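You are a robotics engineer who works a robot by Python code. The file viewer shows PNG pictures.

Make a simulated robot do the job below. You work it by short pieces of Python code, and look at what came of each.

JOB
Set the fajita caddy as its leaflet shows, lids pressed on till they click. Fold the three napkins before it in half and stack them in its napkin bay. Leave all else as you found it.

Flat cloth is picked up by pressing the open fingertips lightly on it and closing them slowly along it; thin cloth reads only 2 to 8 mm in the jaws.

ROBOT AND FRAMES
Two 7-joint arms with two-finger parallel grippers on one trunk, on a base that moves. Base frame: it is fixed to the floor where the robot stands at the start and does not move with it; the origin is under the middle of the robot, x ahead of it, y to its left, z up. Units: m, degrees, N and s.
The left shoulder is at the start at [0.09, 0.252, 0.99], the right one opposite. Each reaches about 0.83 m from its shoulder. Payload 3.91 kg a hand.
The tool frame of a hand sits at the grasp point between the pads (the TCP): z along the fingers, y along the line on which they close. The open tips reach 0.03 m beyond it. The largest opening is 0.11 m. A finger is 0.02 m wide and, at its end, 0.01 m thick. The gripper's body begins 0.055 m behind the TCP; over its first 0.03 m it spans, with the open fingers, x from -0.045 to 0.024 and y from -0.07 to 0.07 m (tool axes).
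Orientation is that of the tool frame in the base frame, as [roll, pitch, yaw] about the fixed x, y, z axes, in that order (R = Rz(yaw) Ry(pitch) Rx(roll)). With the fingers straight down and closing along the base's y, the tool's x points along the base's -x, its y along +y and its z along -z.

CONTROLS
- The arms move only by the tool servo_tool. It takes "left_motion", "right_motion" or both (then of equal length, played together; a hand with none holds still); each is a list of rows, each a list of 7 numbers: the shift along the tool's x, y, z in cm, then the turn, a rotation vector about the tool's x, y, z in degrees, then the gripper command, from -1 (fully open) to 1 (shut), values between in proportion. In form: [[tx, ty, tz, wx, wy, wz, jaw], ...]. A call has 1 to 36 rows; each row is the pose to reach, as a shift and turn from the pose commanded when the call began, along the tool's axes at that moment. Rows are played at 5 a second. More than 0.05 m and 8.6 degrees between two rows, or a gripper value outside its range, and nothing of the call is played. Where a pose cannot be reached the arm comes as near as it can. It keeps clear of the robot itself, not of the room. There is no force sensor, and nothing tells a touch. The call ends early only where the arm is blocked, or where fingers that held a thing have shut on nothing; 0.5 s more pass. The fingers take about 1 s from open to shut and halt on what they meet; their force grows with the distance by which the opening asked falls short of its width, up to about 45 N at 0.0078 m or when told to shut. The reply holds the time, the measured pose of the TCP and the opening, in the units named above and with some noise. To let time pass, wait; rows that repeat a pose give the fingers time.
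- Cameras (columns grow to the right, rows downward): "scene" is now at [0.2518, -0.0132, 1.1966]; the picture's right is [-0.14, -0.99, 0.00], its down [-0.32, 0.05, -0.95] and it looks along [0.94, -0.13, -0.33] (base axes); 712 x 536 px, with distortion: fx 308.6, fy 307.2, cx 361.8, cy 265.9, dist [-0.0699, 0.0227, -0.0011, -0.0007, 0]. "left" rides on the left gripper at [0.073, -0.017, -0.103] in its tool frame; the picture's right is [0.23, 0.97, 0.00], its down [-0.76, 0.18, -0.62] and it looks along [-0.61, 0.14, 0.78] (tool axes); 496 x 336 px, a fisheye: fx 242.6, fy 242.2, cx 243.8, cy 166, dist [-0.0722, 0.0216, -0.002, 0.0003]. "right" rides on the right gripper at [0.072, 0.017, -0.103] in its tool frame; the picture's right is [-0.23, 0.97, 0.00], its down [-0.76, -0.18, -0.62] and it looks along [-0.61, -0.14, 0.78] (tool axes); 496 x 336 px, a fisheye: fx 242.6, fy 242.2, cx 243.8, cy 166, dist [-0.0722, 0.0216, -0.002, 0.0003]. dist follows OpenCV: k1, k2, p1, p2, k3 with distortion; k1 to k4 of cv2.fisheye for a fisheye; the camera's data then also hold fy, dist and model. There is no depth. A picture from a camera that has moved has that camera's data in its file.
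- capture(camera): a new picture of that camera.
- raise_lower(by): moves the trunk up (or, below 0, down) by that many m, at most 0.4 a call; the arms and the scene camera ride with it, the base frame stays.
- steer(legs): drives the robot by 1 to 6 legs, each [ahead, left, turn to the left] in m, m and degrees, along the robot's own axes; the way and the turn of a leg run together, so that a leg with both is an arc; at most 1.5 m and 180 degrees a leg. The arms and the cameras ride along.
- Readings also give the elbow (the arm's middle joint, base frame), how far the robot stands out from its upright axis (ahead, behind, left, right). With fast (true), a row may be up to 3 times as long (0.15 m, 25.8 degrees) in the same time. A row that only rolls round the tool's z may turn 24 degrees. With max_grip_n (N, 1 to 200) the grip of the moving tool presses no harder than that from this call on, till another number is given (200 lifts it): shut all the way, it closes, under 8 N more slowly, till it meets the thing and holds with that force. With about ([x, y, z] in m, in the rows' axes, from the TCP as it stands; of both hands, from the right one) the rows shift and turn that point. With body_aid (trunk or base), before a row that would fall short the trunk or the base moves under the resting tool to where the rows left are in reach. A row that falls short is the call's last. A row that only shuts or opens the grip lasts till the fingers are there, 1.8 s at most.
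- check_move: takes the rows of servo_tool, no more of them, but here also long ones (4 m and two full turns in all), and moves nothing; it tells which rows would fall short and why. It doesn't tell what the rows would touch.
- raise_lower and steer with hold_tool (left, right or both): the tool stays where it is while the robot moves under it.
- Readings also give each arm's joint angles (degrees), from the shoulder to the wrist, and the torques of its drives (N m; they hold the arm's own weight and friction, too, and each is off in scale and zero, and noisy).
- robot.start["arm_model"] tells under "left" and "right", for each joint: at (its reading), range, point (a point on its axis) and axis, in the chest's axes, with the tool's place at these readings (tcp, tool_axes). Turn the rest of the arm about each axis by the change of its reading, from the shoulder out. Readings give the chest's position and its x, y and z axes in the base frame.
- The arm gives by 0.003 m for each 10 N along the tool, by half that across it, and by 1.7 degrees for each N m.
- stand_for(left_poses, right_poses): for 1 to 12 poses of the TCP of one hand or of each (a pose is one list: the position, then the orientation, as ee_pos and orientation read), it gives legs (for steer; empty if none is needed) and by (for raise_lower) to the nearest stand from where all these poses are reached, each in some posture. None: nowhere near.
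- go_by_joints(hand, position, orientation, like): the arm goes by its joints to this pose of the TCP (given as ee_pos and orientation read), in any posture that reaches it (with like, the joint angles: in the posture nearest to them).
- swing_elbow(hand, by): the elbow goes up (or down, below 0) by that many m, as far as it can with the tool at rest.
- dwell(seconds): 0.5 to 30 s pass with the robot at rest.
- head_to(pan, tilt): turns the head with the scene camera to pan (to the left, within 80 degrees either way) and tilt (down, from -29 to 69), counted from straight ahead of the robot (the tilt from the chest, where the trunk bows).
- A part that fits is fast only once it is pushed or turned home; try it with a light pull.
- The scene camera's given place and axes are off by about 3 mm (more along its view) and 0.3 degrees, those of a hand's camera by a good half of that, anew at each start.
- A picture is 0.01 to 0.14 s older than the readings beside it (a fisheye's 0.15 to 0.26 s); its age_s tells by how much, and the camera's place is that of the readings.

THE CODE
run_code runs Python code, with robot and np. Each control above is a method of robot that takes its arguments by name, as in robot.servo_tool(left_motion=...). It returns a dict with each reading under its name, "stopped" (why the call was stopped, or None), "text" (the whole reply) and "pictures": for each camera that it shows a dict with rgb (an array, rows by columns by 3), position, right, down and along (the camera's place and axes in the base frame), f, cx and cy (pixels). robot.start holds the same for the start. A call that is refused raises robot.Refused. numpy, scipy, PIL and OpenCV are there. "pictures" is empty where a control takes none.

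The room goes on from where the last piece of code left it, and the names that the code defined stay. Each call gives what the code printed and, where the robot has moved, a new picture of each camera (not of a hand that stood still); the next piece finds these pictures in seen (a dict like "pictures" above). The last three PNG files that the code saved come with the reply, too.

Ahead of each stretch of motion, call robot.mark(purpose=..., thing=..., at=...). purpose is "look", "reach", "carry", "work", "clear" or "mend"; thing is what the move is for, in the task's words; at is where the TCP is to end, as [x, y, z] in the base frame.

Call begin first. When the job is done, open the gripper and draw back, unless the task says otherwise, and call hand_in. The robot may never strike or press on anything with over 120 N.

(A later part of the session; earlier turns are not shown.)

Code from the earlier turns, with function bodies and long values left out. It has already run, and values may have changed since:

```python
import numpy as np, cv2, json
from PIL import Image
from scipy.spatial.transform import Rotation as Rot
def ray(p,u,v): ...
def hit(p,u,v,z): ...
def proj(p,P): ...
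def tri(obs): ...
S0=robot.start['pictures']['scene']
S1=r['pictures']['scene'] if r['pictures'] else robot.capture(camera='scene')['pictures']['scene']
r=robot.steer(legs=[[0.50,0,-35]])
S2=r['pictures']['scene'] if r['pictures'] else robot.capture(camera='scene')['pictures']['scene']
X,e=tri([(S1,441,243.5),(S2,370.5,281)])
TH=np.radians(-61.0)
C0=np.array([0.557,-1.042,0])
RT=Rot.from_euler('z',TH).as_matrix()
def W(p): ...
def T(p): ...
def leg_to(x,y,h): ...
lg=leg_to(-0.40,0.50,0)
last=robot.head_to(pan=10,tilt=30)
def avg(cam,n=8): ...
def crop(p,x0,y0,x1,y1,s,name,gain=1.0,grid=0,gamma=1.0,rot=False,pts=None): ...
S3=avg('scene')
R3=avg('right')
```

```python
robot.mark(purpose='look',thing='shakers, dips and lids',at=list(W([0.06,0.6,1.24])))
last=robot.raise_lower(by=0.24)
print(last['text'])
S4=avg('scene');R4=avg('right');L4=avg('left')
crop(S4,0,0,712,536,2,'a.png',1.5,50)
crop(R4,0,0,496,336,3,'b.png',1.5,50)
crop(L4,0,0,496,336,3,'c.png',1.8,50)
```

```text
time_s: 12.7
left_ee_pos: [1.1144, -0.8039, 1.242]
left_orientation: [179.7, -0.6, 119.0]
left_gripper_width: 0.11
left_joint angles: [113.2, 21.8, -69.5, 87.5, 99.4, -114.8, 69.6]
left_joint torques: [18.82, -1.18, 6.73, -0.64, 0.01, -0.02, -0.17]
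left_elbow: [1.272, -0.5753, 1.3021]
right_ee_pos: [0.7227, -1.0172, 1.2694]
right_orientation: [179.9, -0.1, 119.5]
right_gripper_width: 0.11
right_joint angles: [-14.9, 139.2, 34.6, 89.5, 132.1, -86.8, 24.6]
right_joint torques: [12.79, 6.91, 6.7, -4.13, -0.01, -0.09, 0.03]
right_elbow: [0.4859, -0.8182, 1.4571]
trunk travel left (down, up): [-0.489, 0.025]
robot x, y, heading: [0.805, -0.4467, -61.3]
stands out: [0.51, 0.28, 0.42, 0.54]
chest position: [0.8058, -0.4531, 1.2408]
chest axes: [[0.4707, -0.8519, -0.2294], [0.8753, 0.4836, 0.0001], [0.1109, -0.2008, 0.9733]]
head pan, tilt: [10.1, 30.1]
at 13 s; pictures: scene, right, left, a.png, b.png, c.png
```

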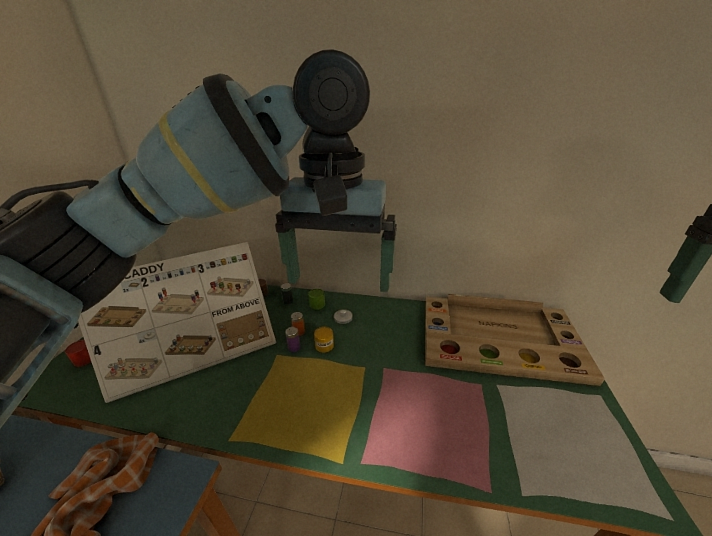

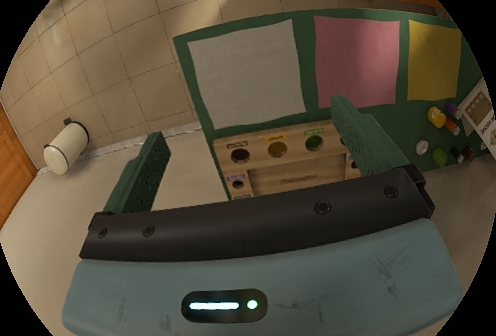

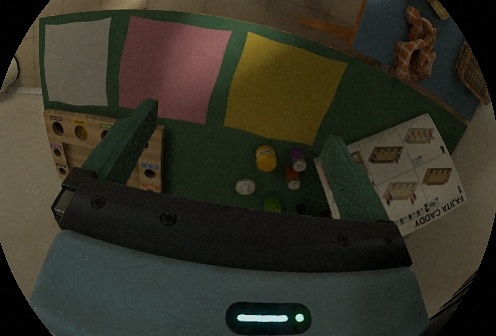

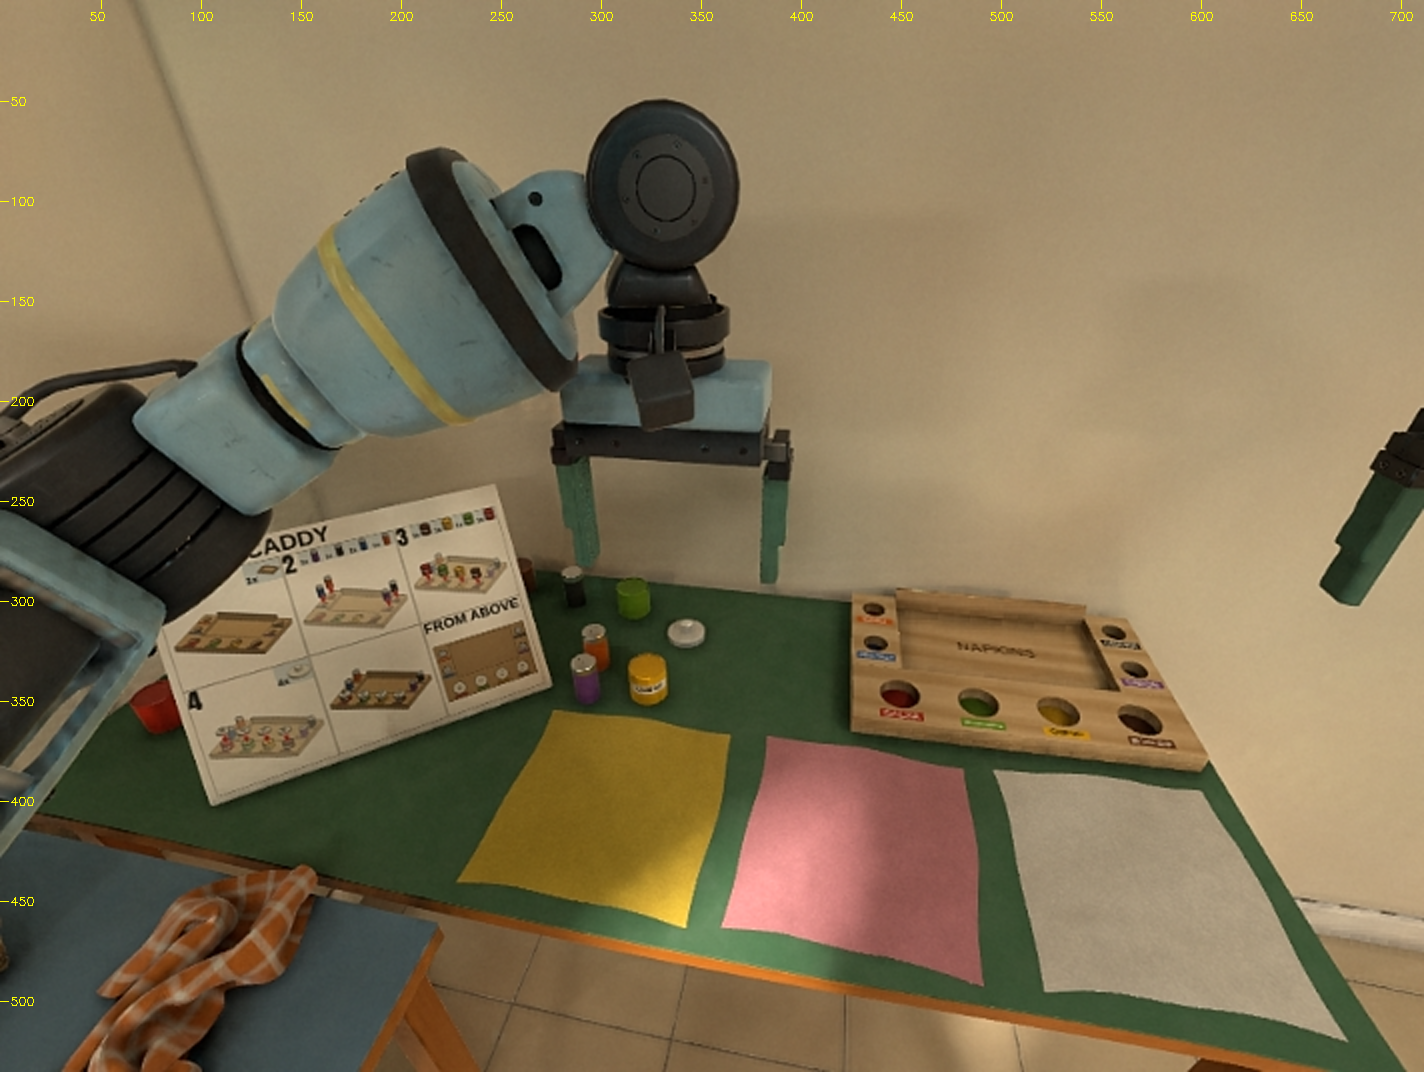

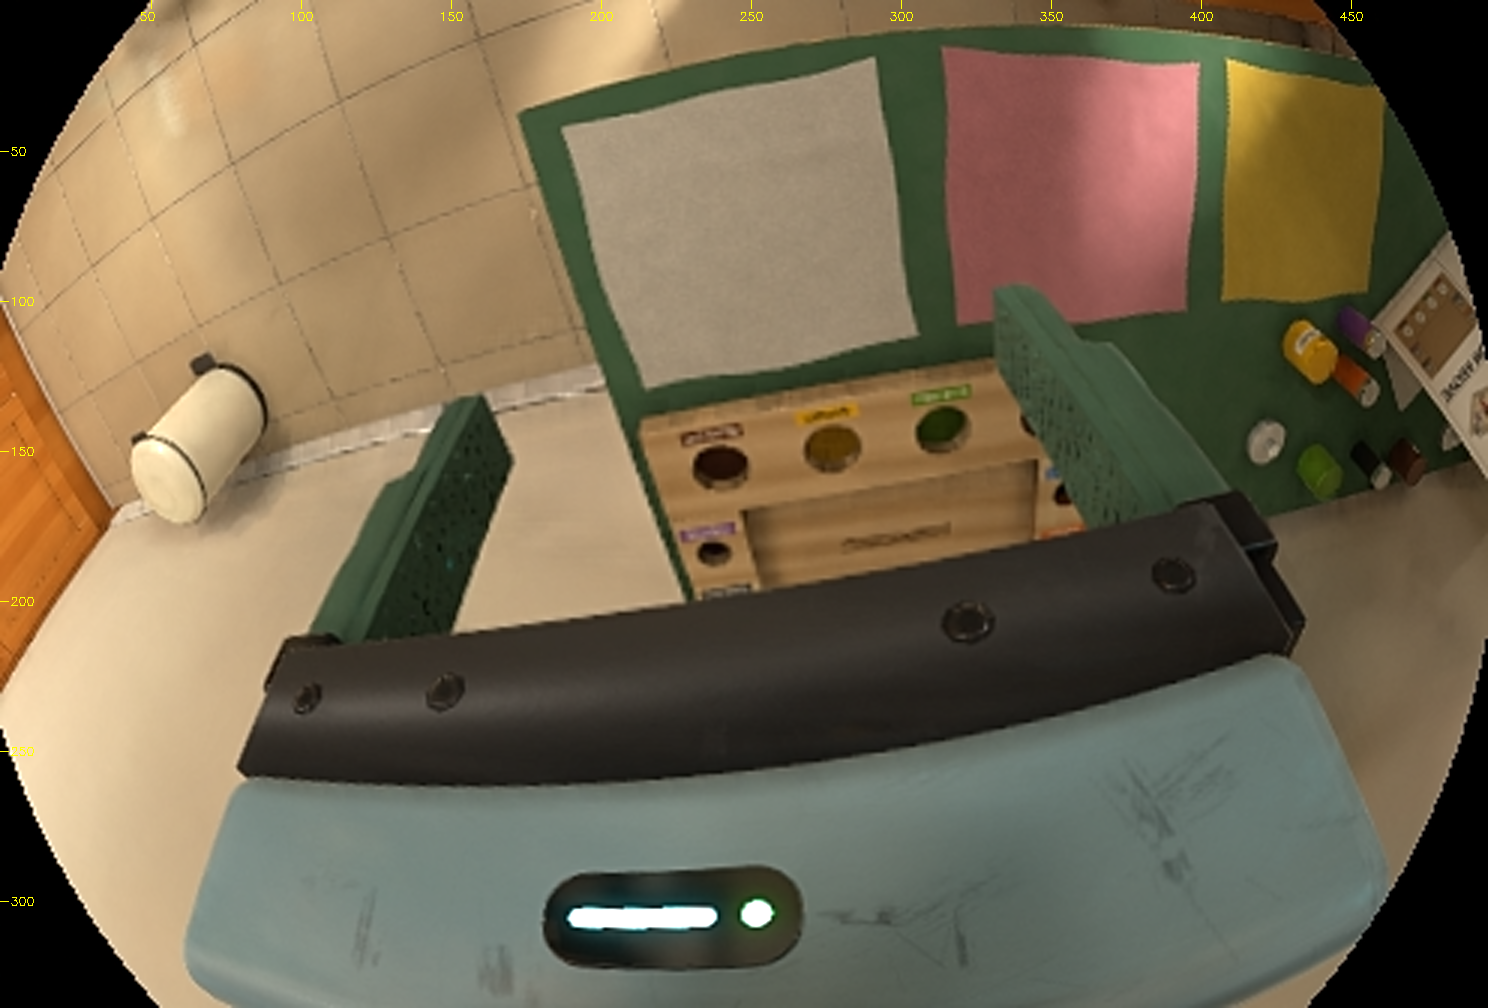

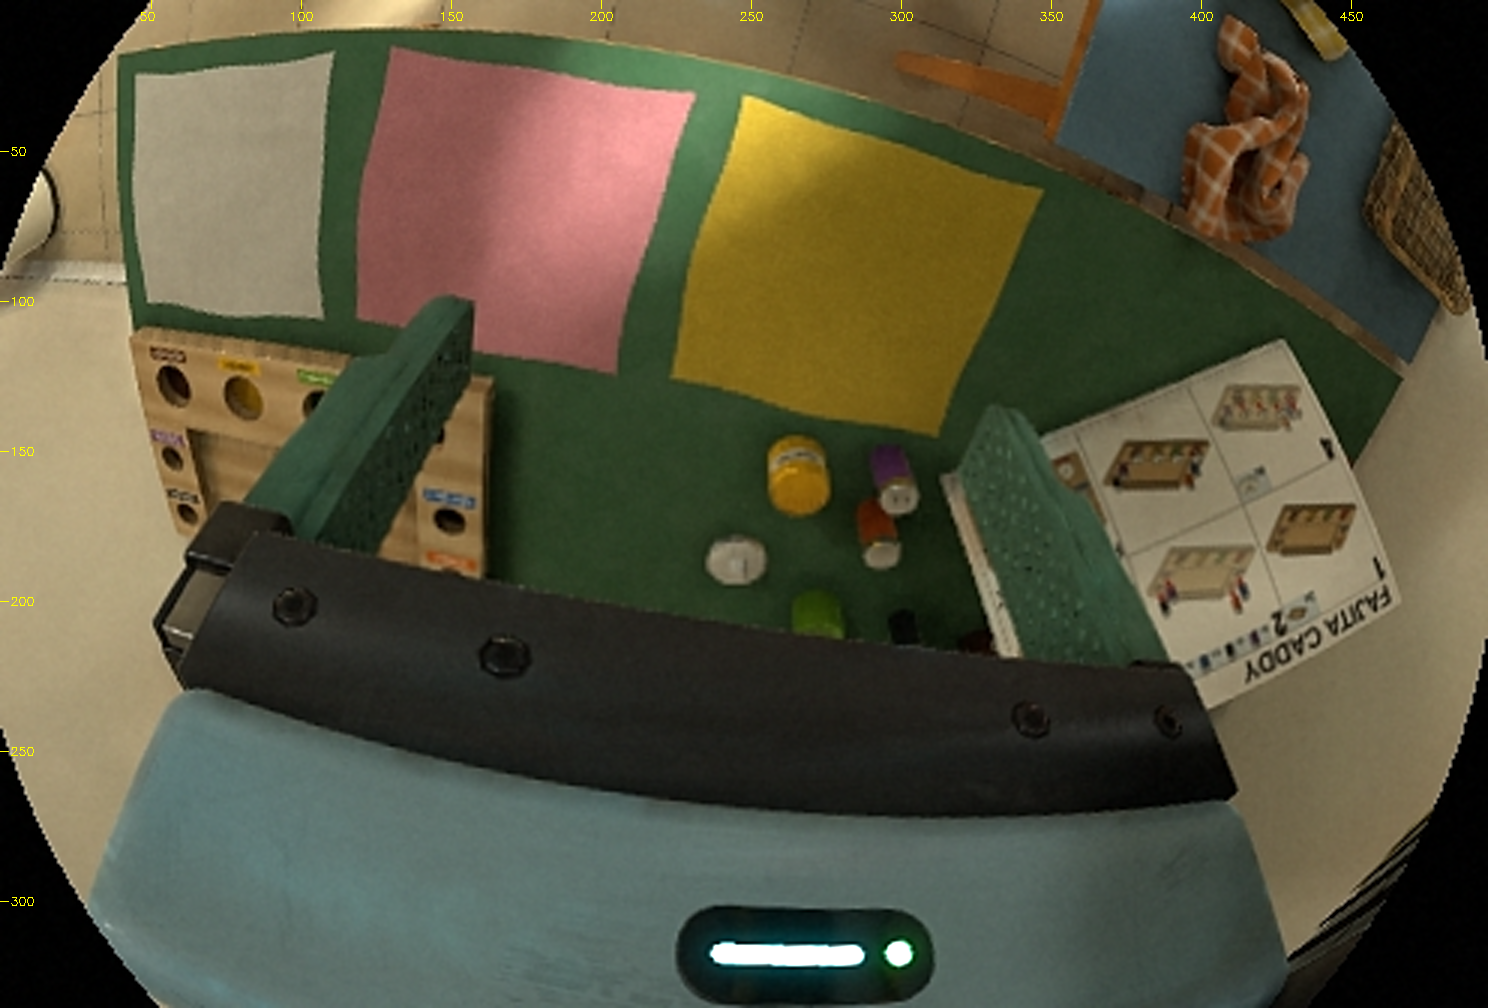

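```python
ZT=0.81
def Wn(P): return np.atleast_2d(P)@RT.T+C0
def ortho(p,x0,x1,y0,y1,z,res,name=None,gain=1.5,grid=0.05,pts=None):
    xs=np.arange(x1,x0,-res); ys=np.arange(y1,y0,-res)
    X,Y=np.meshgrid(xs,ys,indexing='ij')
    P=Wn(np.stack([X.ravel(),Y.ravel(),np.full(X.size,z)],1))
    uv=projf(p,P).astype(np.float32)
    im=cv2.remap(p.get('rgbf',p['rgb']).astype(np.float32),uv[:,0].reshape(X.shape),uv[:,1].reshape(X.shape),cv2.INTER_CUBIC)
    raw=im.copy()
    im=np.ascontiguousarray(np.clip(im*gain,0,255).astype(np.uint8))
    if grid:
        for x in np.arange(np.ceil(x0/grid)*grid,x1,grid):
            r=int(round((x1-x)/res)); cv2.line(im,(0,r),(10,r),(255,255,0),1); cv2.putText(im,'%.2f'%x,(12,r+4),0,.4,(255,255,0),1)
            for y in np.arange(np.ceil(y0/grid)*grid,y1,grid):
                c=int(round((y1-y)/res)); cv2.circle(im,(c,r),1,(255,255,0),-1)
        for y in np.arange(np.ceil(y0/grid)*grid,y1,grid):
            c=int(round((y1-y)/res)); cv2.line(im,(c,0),(c,10),(255,255,0),1); cv2.putText(im,'%.2f'%y,(c-14,22),0,.4,(255,255,0),1)
    if pts is not None:
        for q in pts: cv2.circle(im,(int(round((y1-q[1])/res)),int(round((x1-q[0])/res))),2,(0,255,255),-1)
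    if name: Image.fromarray(im).save(name)
    return raw,xs,ys
def projf(p,P):
    P=np.atleast_2d(np.array(P,float))-np.array(p['position'])
    x=P@np.array(p['right']);y=P@np.array(p['down']);z=P@np.array(p['along'])
    k=np.array(p['dist'],float)
    if p.get('model')=='radial':
        zz=np.maximum(z,1e-6);a=x/zz;b=y/zz;r2=a*a+b*b
        f=1+k[0]*r2+k[1]*r2**2+k[4]*r2**3
        u=a*f+2*k[2]*a*b+k[3]*(r2+2*a*a);v=b*f+k[2]*(r2+2*b*b)+2*k[3]*a*b
    else:
        r=np.hypot(x,y)+1e-12;t=np.arctan2(r,z);t2=t*t
        td=t*(1+k[0]*t2+k[1]*t2**2+k[2]*t2**3+k[3]*t2**4);u=x/r*td;v=y/r*td
    return np.stack([u*p['f']+p['cx'],v*p.get('fy',p['f'])+p['cy']],1)
def hT(p,u,v,z=None): return T(hit(p,u,v,ZT if z is None else z))
def triT(obs):
    X,e=tri(obs); return T(X),np.round(e,4)
ortho(S4,-0.15,0.7,-0.05,1.5,ZT,0.001,'a.png',grid=0.1)
crop(R4,400,80,496,180,10,'b.png',2.0,10)
crop(S4,230,230,380,370,8,'c.png',2.0,10)
print(T(S4['position']))
for n,o in dict(yFL=[(S3,139.5,412.5),(S4,228,440.5),(L4,347.5,62.5)],yFR=[(S3,315,449),(S4,343,463),(L4,247,31),(R4,408.5,19)],pFR=[(S3,566,496),(S4,491,492.5),(L4,130,15),(R4,313.5,15)],
  leafTR=[(S4,247,242),(S1,224,151.5),(S0,515,188.3)],leafTL=[(S1,119.5,158),(S0,426.5,186),(L4,466,200)],leafBL=[(S4,105,402),(S1,138,228),(L4,428,112.5)],leafBR=[(S4,276,343),(S1,240.5,212.5),(S0,514,249)],
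  red=[(S1,118,215),(S0,411,230),(S4,78,353)]).items(): print(n,*triT(o))
```

```text
[-0.2655  0.5186  1.4432]
yFL [0.0394 0.8572 0.8059] [0.0004 0.0019 0.0017]
yFR [0.0359 0.6076 0.8124] [0.001  0.0021 0.0028 0.003 ]
pFR [0.03   0.3294 0.808 ] [0.0009 0.0014 0.002  0.0035]
leafTR [0.4352 0.972  1.075 ] [0.0057 0.0039 0.0028]
leafTL [0.1841 1.3069 1.069 ] [0.0042 0.0063 0.0105]
leafBL [0.0652 1.2036 0.8057] [0.0024 0.0043 0.0022]
leafBR [0.3275 0.8794 0.8108] [0.0062 0.0048 0.0037]
red [0.167  1.3869 0.8316] [0.0019 0.0027 0.0026]
at 13 s; pictures: a.png, b.png, c.png
```

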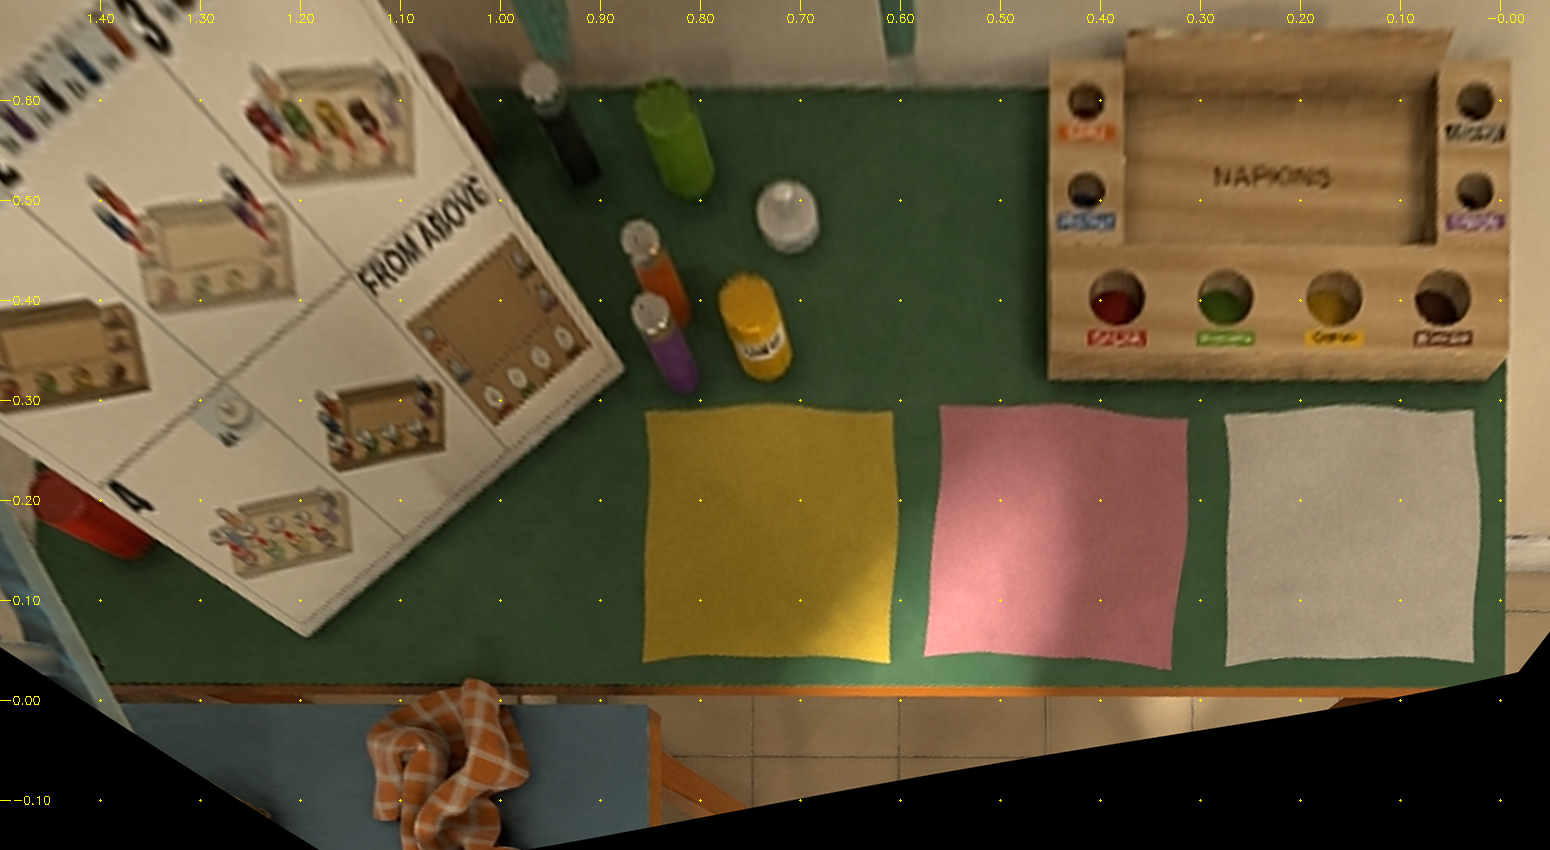

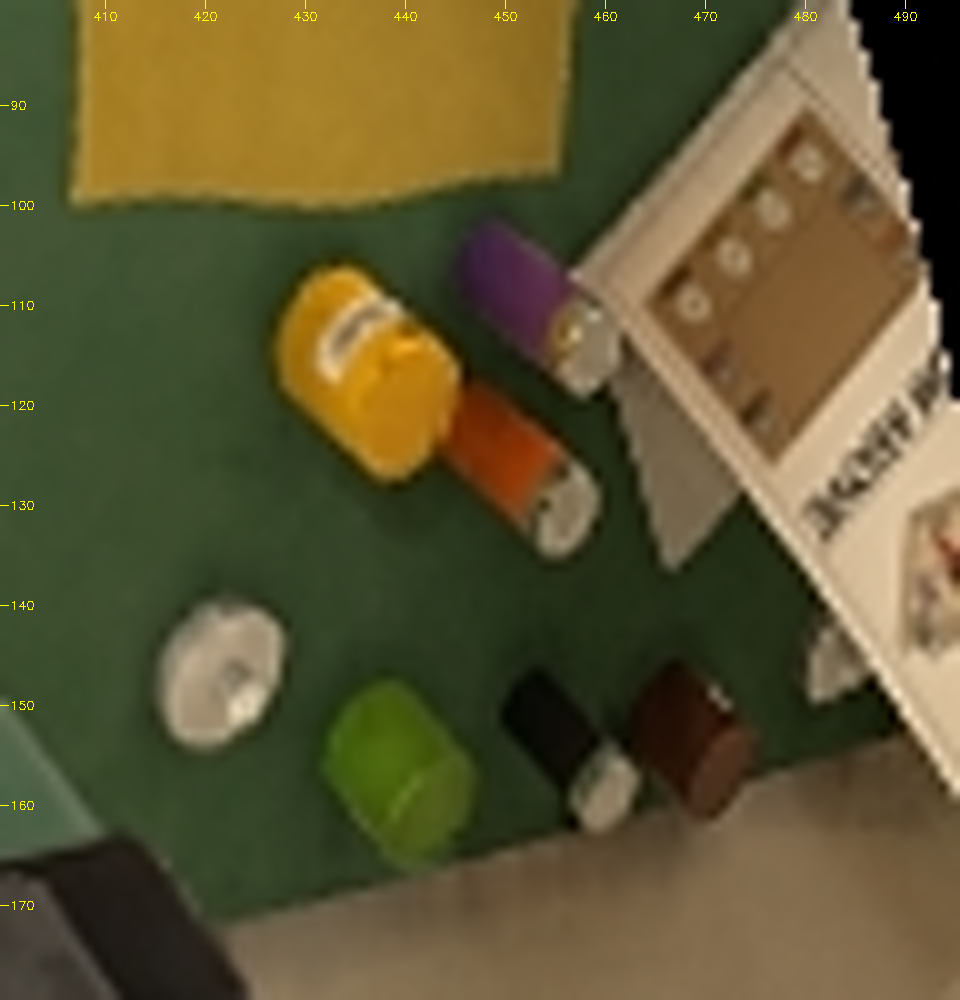

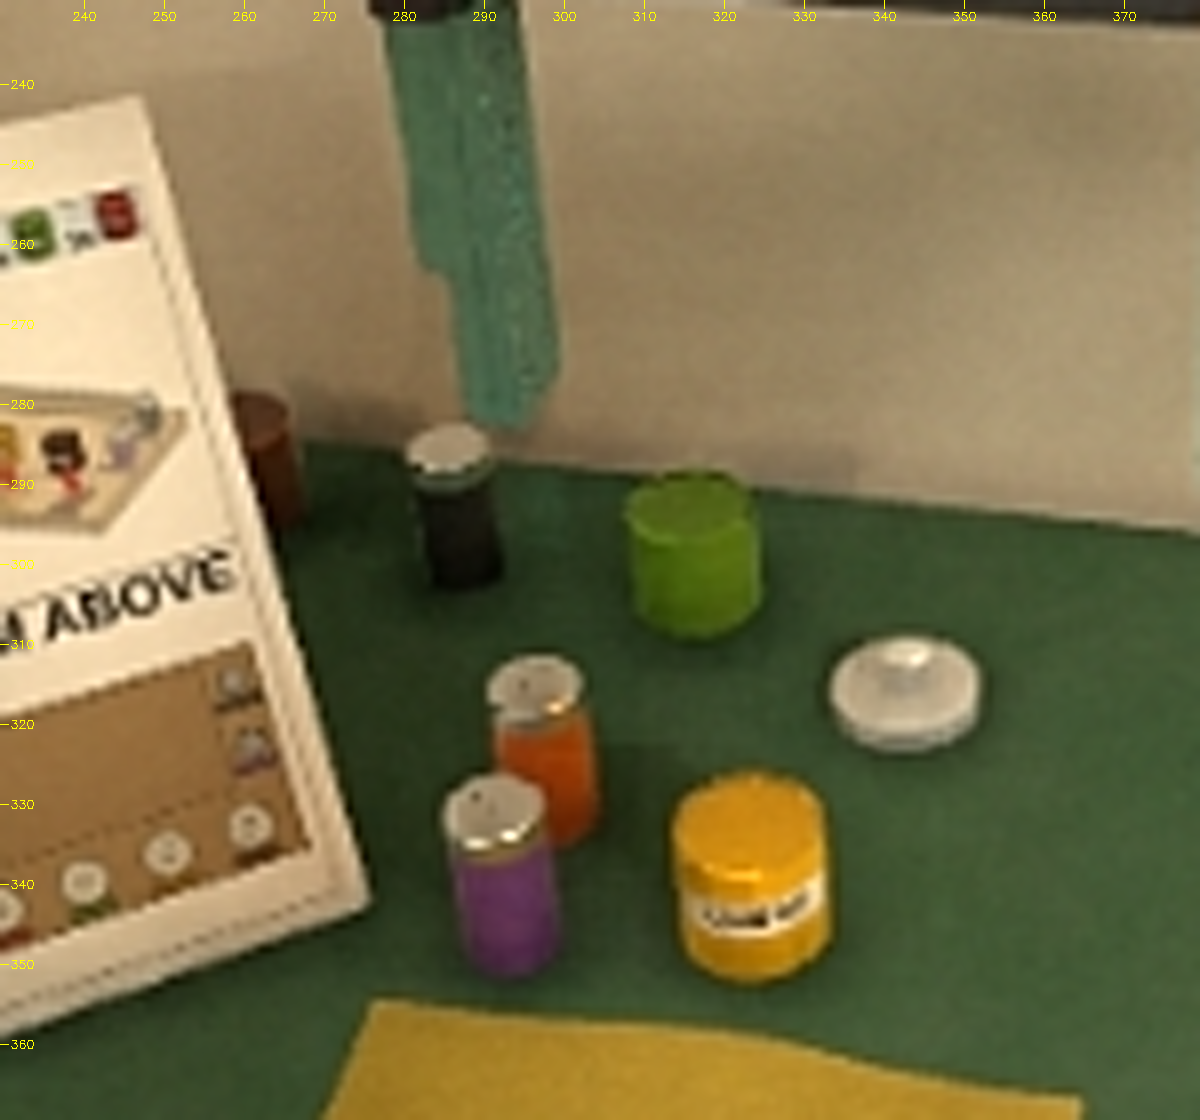

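```python
robot.mark(purpose='look',thing='table legs',at=list(W([0.06,0.6,1.24])))
last=robot.head_to(pan=0,tilt=69)
S5=avg('scene',4)
print(T(S5['position']),RT.T@S5['along'])
crop(S5,0,0,712,536,2,'a.png',1.5,50)
```

```text
[-0.299   0.503   1.3919] [ 0.3639 -0.0003 -0.9314]
at 14 s; pictures: scene, a.png
```

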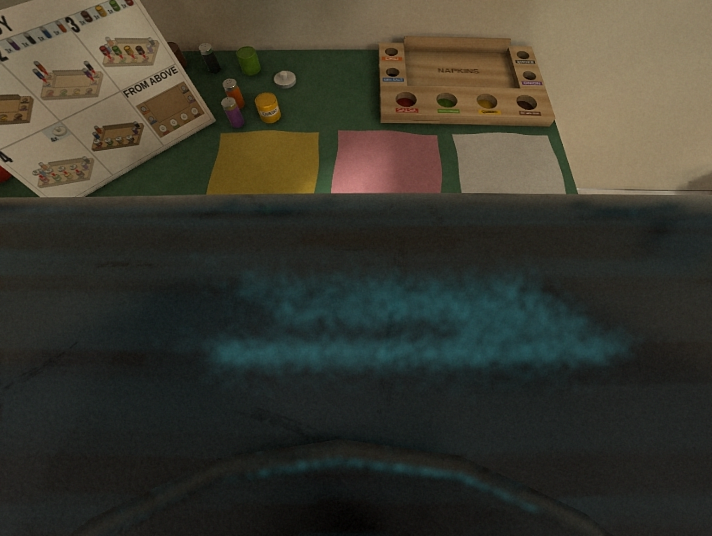

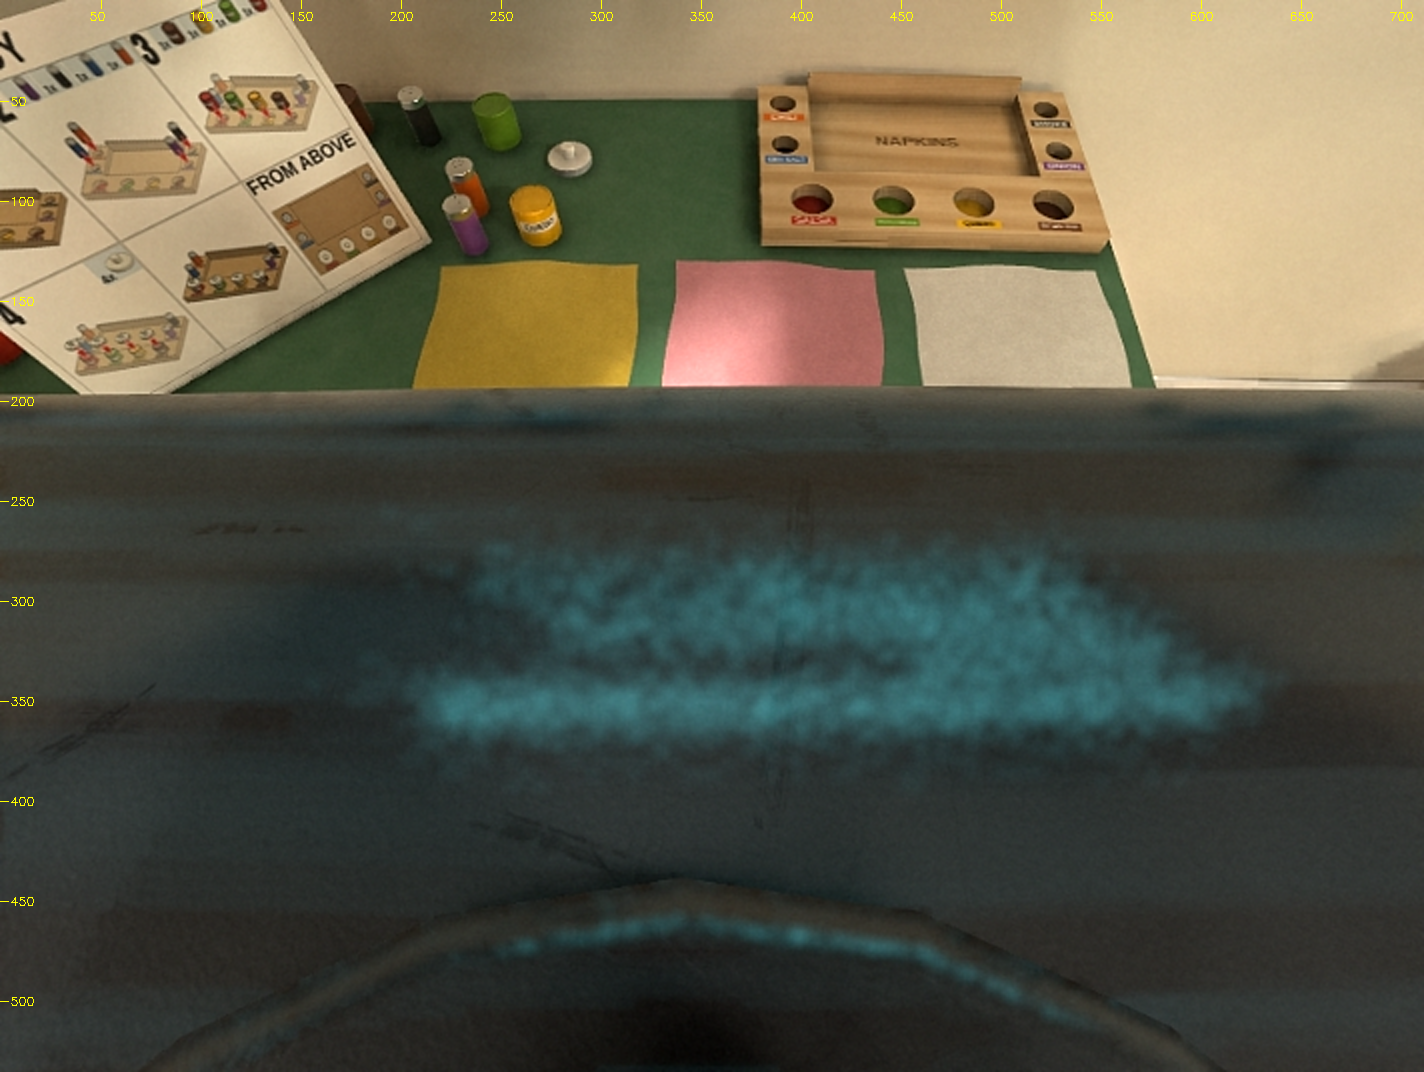

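```python
from scipy.optimize import least_squares
from scipy.spatial.transform import Slerp
AM=robot.start['arm_model']
def rodr(a,t):
    K=np.array([[0,-a[2],a[1]],[a[2],0,-a[0]],[-a[1],a[0],0]]); return np.eye(3)+np.sin(t)*K+(1-np.cos(t))*K@K
AMn={h:dict(at=np.array(AM[h]['at']),rng=np.array(AM[h]['range']),pt=np.array(AM[h]['point']),ax=np.array([np.array(a)/np.linalg.norm(a) for a in AM[h]['axis']]),tcp=np.array(AM[h]['tcp']),R=Rot.from_matrix(np.array(AM[h]['tool_axes']).T).as_matrix()) for h in AM}
def fk(h,q):
    m=AMn[h];R=np.eye(3);t=np.zeros(3);pts=[];axs=[]
    for i in range(7):
        pts.append(R@m['pt'][i]+t);axs.append(R@m['ax'][i])
        Ri=rodr(m['ax'][i],np.radians(q[i]-m['at'][i]))
        t=t+R@(m['pt'][i]-Ri@m['pt'][i]);R=R@Ri
    return R@m['tcp']+t,R@m['R'],np.array(pts),np.array(axs)
def chestT(r=None):
    r=r or last
    return T(r['chest position']),RT.T@np.array(r['chest axes']).T
def chest_model(x,y,h,z):
    f=(z-1.002)/(1.2408-1.002); cx=0.0735+f*(0.006-0.0735); pit=36.26+f*(13.26-36.26)
    Rz=Rot.from_euler('z',h,degrees=True).as_matrix()
    return np.array([x,y,0])+Rz@np.array([cx,0,z]),Rz@Rot.from_euler('y',pit,degrees=True).as_matrix()
def poseT(h,r=None):
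    r=r or last
    return T(r[h+'_ee_pos']),RT.T@Rot.from_euler('xyz',r[h+'_orientation'],degrees=True).as_matrix()
def baseT(r=None):
    r=r or last; x,y,h=r['robot x, y, heading']; p=T([x,y,0]); return np.array([p[0],p[1],h-np.degrees(TH)])
for h in ('left','right'):
    p,R,pts,axs=fk(h,last[h+'_joint angles']);c,Rc=chestT()
    print(h,c+Rc@p,poseT(h)[0],np.degrees(Rot.from_matrix((Rc@R).T@poseT(h)[1]).magnitude()),c+Rc@pts[3],T(last[h+'_elbow']))
print(baseT(),chestT())
RD=np.diag([-1.,1,-1])
def ori(yaw,tilt=0,spin=0):
    # fingers lean by tilt toward heading yaw; spin turns the hand round its fingers (180: camera on far side)
    return Rot.from_euler('z',yaw,degrees=True).as_matrix()@Rot.from_euler('y',-tilt,degrees=True).as_matrix()@Rot.from_euler('z',spin,degrees=True).as_matrix()@RD
for n,o in dict(purple=[(S4,291.3,330.5),(S5,228.5,101.5),(L4,299.5,165),(R4,458.5,115)],orange=[(S4,296.3,315),(S5,229.5,82.5),(L4,293.5,183.7),(R4,456,131)],black=[(S4,285.7,285.5),(S5,205,46.5),(R4,460,159)],
  yellow=[(S4,323,332.5),(S5,265.5,99.5),(L4,266.5,163),(R4,439.5,121)],green=[(S4,316,293),(S5,246.5,51.5),(R4,442.5,160.5)],lid=[(S4,343,311),(S5,285,73.5),(L4,245.5,187.5),(R4,424,150)]).items(): print(n,*triT(o))
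print('brown',hT(R4,471.5,157,ZT+.05),'lid2',hT(R4,484,146,ZT+.01),'foot',hT(R4,466.5,136.5))
crop(S5,370,25,565,135,7,'a.png',1.6,10)
crop(S4,415,285,615,395,7,'b.png',1.6,10)
```

```text
left [0.0613 0.6035 1.2433] [0.0614 0.6028 1.2431] 0.132788100727633 [-0.0624  0.8522  1.3024] [-0.0615  0.8516  1.3021]
right [0.0575 0.1572 1.2707] [0.0574 0.1573 1.2704] 0.0814325479053472 [-0.2311  0.0463  1.457 ] [-0.2308  0.0457  1.4571]
[-0.4006  0.5055 -0.3   ] (array([-0.395 ,  0.5032,  1.2408]), array([[ 0.9734,  0.0014,  0.2292],
       [-0.0014,  1.    , -0.0003],
       [-0.2292,  0.    ,  0.9734]]))
purple [0.3166 0.8117 0.8773] [0.0029 0.0028 0.0047 0.001 ]
orange [0.3802 0.82   0.8778] [0.004  0.0031 0.0058 0.0013]
black [0.5257 0.9145 0.8747] [0.0015 0.0013 0.0025]
yellow [0.3432 0.7327 0.8586] [0.0031 0.0029 0.0042 0.0015]
green [0.5207 0.8083 0.8618] [0.0009 0.0011 0.0019]
lid [0.465  0.7044 0.8381] [0.0067 0.0008 0.009  0.0035]
brown [0.5462 1.0262 0.86  ] lid2 [0.5426 1.1836 0.82  ] foot [0.472  1.0003 0.81  ]
at 14 s; pictures: a.png, b.png
```

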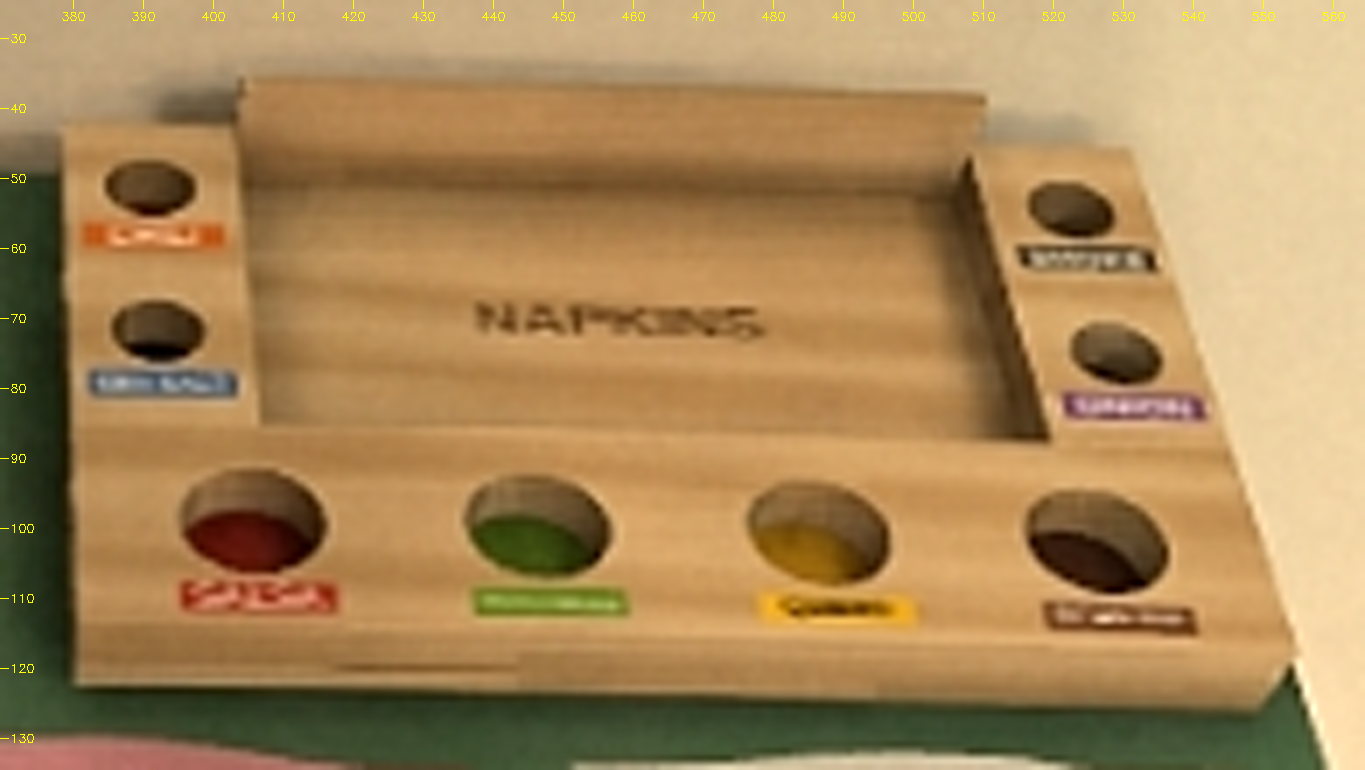

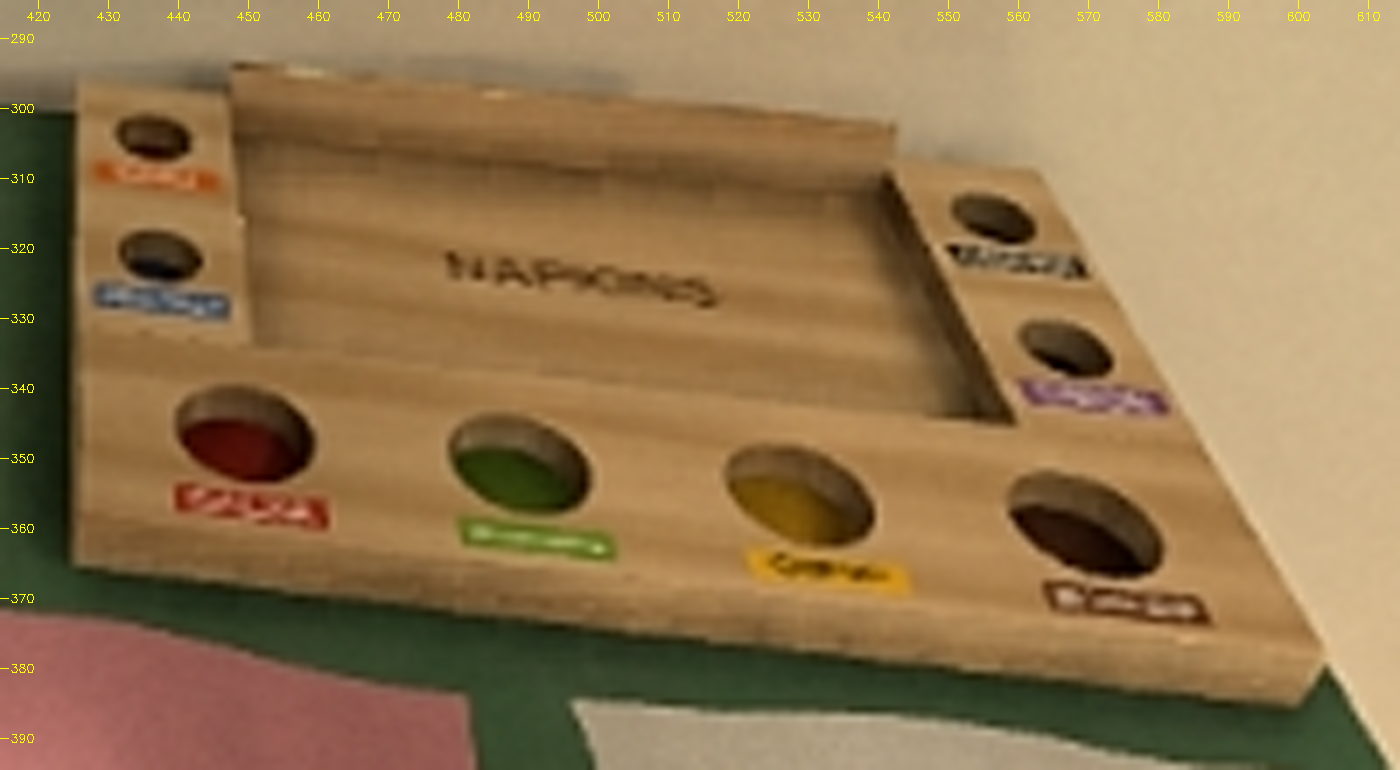

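```python
def jaw(w): return float(np.clip(1-2*w/0.11,-1,1))
JAW={'left':-1.0,'right':-1.0}
def plan(p0,R0,j0,wps,v=0.04,w=8.0,blend=0.05,ease=True):
    # wps: list of (pos,R,jaw); returns list of poses, corners rounded
    P=[np.array(p0,float)]+[np.array(x[0],float) for x in wps];Rs=[R0]+[x[1] for x in wps];J=[j0]+[x[2] for x in wps]
    rs=Rot.from_matrix(np.array(Rs))
    d=[max(np.linalg.norm(P[i+1]-P[i])/v,np.degrees((rs[i].inv()*rs[i+1]).magnitude())/w,abs(J[i+1]-J[i])/0.5,1e-3) for i in range(len(wps))]
    s=np.r_[0,np.cumsum(d)];L=s[-1];sl=Slerp(s,rs);P=np.array(P)
    if ease and L>2.0:
        n=int(np.ceil(L+1.0)); st=np.ones(n); st[0]=0.6; st[-1]=0.4
    else:
        n=max(1,int(np.ceil(L-1e-6))); st=np.ones(n)
    ts=np.cumsum(st)/st.sum()*L
    out=[]
    for t in ts:
        t=min(t,L); b=min(blend/v,t,L-t)
        tt=np.linspace(t-b,t+b,9)
        p=np.array([np.interp(tt,s,P[:,k]).mean() for k in range(3)])
        out.append((p,sl(t).as_matrix(),float(np.interp(t,s,J))))
    return out
def torows(p0,R0,poses):
    return [list(map(float,np.r_[R0.T@(p-p0)*100,Rot.from_matrix(R0.T@R).as_rotvec(degrees=True),j])) for p,R,j in poses]
CMD={}
def start_pose(h,track=False):
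    return CMD[h] if (track and h in CMD) else poseT(h)
def play(poses,track=False,quiet=False,**kw):
    # poses: dict hand -> list of poses in the table frame
    global last
    n=max(len(v) for v in poses.values())
    poses={h:v+[v[-1]]*(n-len(v)) for h,v in poses.items()}
    k=int(np.ceil(n/36)); m=int(np.ceil(n/k))
    for i in range(0,n,m):
        a={}
        for h,v in poses.items():
            p0,R0=start_pose(h,track or i>0); a[h+'_motion']=torows(p0,R0,v[i:i+m])
        last=robot.servo_tool(**a,**kw)
        for h,v in poses.items():
            e=v[i:i+m][-1]; CMD[h]=(e[0],e[1]); JAW[h]=e[2]
        if last['stopped']: print('STOPPED',last['stopped']); CMD.clear(); break
    if not quiet:
        for h,v in poses.items():
            p,R=poseT(h); print(h,'n',n,'at',p,'err',np.round((p-v[-1][0])*1000,1),'rot',round(np.degrees(Rot.from_matrix(R.T@v[-1][1]).magnitude()),1),'w',last[h+'_gripper_width'],'q',last[h+'_joint angles'],'elb',T(last[h+'_elbow']),'chest z',last['chest position'][2])
    return last
def mk(h,wps,track=False,**kw):
    p0,R0=start_pose(h,track); return plan(p0,R0,JAW[h],wps,**kw)
def check(poses,track=False):
    a={}
    for h,v in poses.items():
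        p0,R0=start_pose(h,track); k=int(np.ceil(len(v)/36)); vv=v[::-1][::k][::-1]; a[h+'_motion']=torows(p0,R0,vv)
    return robot.check_move(**a)['text']
def mark(purpose,thing,p): robot.mark(purpose=purpose,thing=thing,at=[float(x) for x in W(p)])
ps=mk('left',[([0.06,0.65,1.22],ori(0,0,-88),-1),([0.06,0.70,1.20],ori(0,0,-176),-1)],w=8.4)
print(check({'left':ps}))
mark('look','table legs and parts',[0.06,0.70,1.20])
play({'left':ps})
L5=avg('left',4)
crop(L5,0,0,496,336,3,'a.png',1.8,50)
```

```text
every row is in reach
left n 22 at [0.0598 0.7001 1.2011] err [-0.2  0.1  1.1] rot 0.3 w 0.11 q [119.3, 39.8, -85.6, 97.9, 105.0, -102.7, -115.6] elb [-0.1122  0.9448  1.316 ] chest z 1.2416
at 19 s; pictures: scene, left, a.png
```

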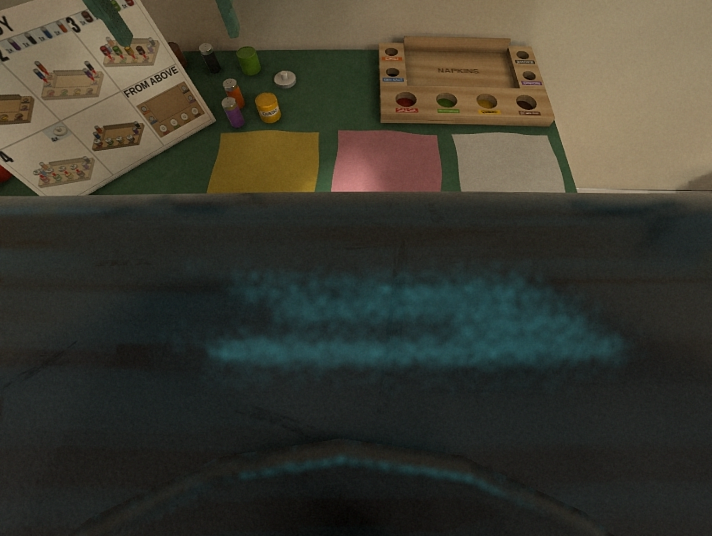

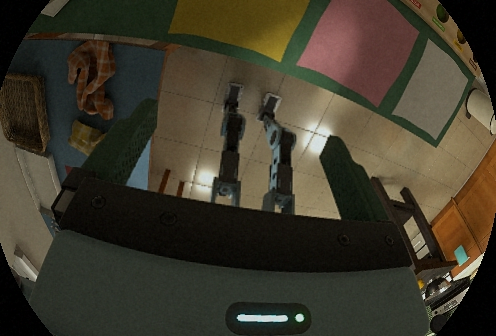

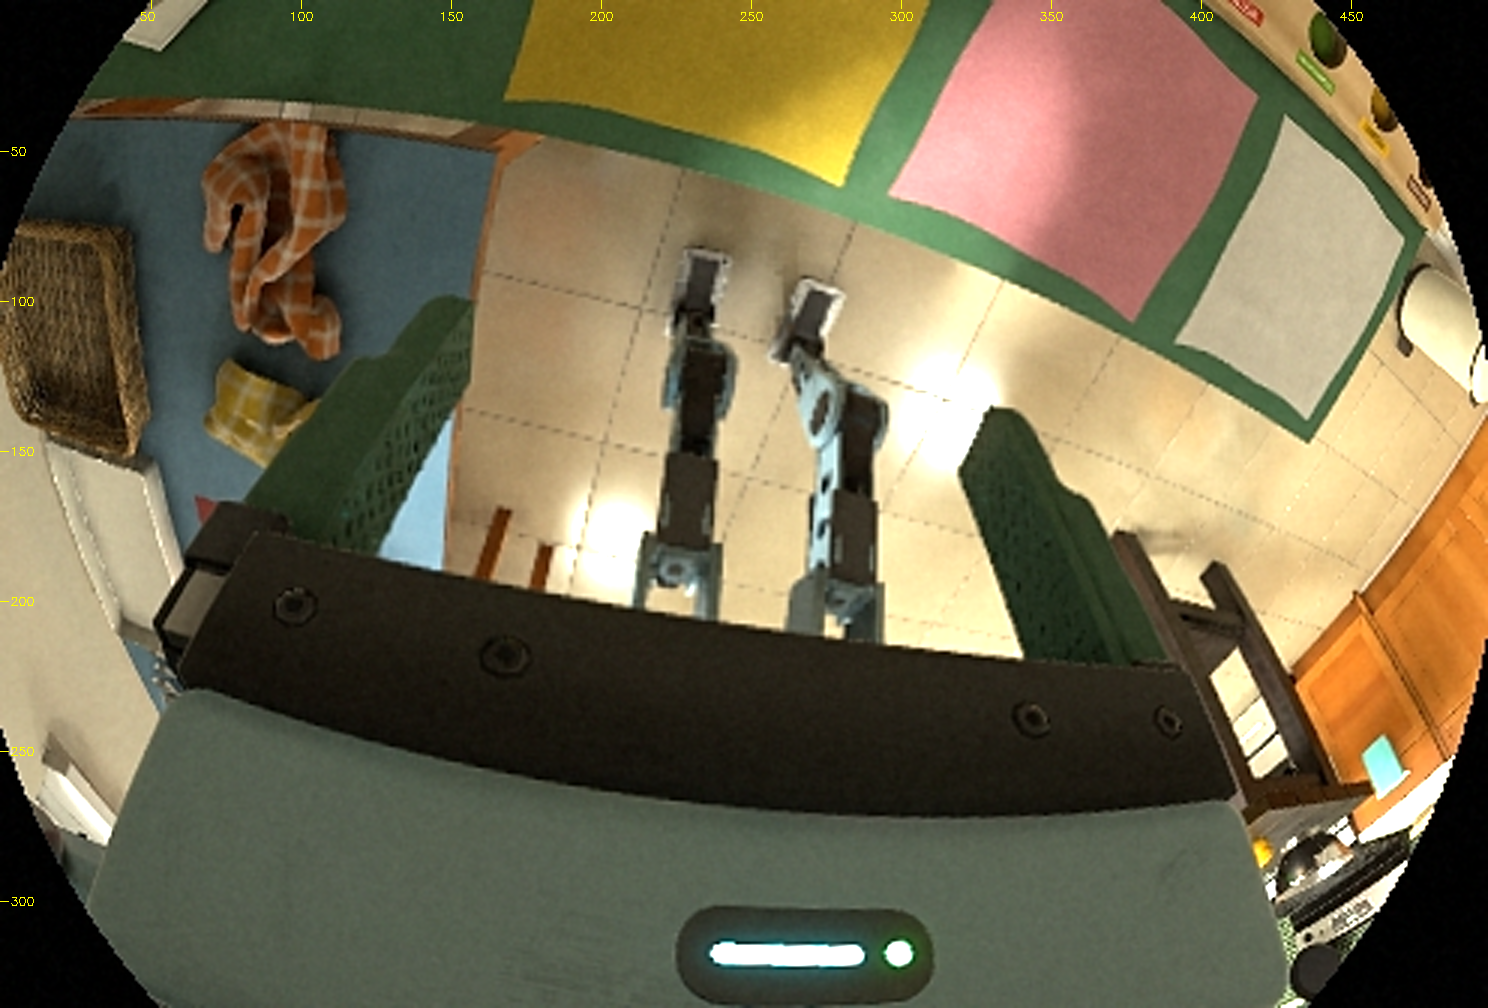

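```python
b=baseT();print(b,T(L5['position']))
for n,uv in dict(Ltoe=(236,83),Lheel=(230,111),Rtoe=(273,94),Rheel=(262,119),Ltoe_out=(228,82),Rtoe_out=(281,97)).items(): print(n,hT(L5,*uv,0.0)[:2]-b[:2])
for n,uv in dict(kneeL=(233,118),kneeLtop=(233,130),thighL=(230,152),hipL=(226,180),hipL_out=(212,180),hipL2=(224,202),hipL2_out=(210,202),kneeR=(284,133),hipR=(280,195),hipR_out=(294,197),hipR2=(279,212)).items():
    print(n,[np.round(hT(L5,*uv,z)[:2]-b[:2],3).tolist() for z in (.4,.5,.6,.7,.8,.9)])
print('blue edge',hT(L5,165,50),hT(L5,148,188), 'green edge',hT(L5,200,50),hT(L5,436,146))
crop(L5,190,70,320,220,7,'a.png',1.8,10)
```

```text
[-0.4006  0.5055 -0.3   ] [0.1327 0.7219 1.3038]
Ltoe [0.0905 0.1221]
Lheel [-0.0923  0.1053]
Rtoe [ 0.0898 -0.1004]
Rheel [-0.0874 -0.0946]
Ltoe_out [0.0838 0.167 ]
Rtoe_out [ 0.0871 -0.1516]
kneeL [[0.071, 0.118], [0.122, 0.129], [0.174, 0.14], [0.225, 0.151], [0.276, 0.162], [0.327, 0.173]]
kneeLtop [[0.015, 0.102], [0.072, 0.115], [0.129, 0.128], [0.187, 0.14], [0.244, 0.153], [0.302, 0.165]]
thighL [[-0.102, 0.084], [-0.032, 0.098], [0.039, 0.113], [0.109, 0.128], [0.179, 0.142], [0.249, 0.157]]
hipL [[-0.275, 0.057], [-0.186, 0.075], [-0.096, 0.093], [-0.007, 0.11], [0.083, 0.128], [0.172, 0.145]]
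hipL_out [[-0.297, 0.125], [-0.205, 0.135], [-0.113, 0.146], [-0.021, 0.156], [0.071, 0.166], [0.162, 0.176]]
hipL2 [[-0.438, 0.027], [-0.331, 0.048], [-0.223, 0.069], [-0.116, 0.09], [-0.008, 0.111], [0.099, 0.132]]
hipL2_out [[-0.463, 0.102], [-0.352, 0.114], [-0.242, 0.127], [-0.132, 0.14], [-0.022, 0.152], [0.088, 0.165]]
kneeR [[0.068, -0.115], [0.119, -0.078], [0.171, -0.041], [0.222, -0.005], [0.274, 0.032], [0.325, 0.068]]
hipR [[-0.297, -0.247], [-0.205, -0.196], [-0.113, -0.145], [-0.021, -0.093], [0.071, -0.042], [0.162, 0.009]]
hipR_out [[-0.29, -0.33], [-0.199, -0.269], [-0.108, -0.209], [-0.017, -0.148], [0.074, -0.088], [0.165, -0.028]]
hipR2 [[-0.431, -0.299], [-0.324, -0.242], [-0.217, -0.185], [-0.111, -0.128], [-0.004, -0.071], [0.103, -0.014]]
blue edge [0.0029 0.8535 0.81  ] [-0.4153  0.8557  0.81  ] green edge [0.018 0.779 0.81 ] [0.0204 0.0225 0.81  ]
at 19 s; pictures: a.png
```

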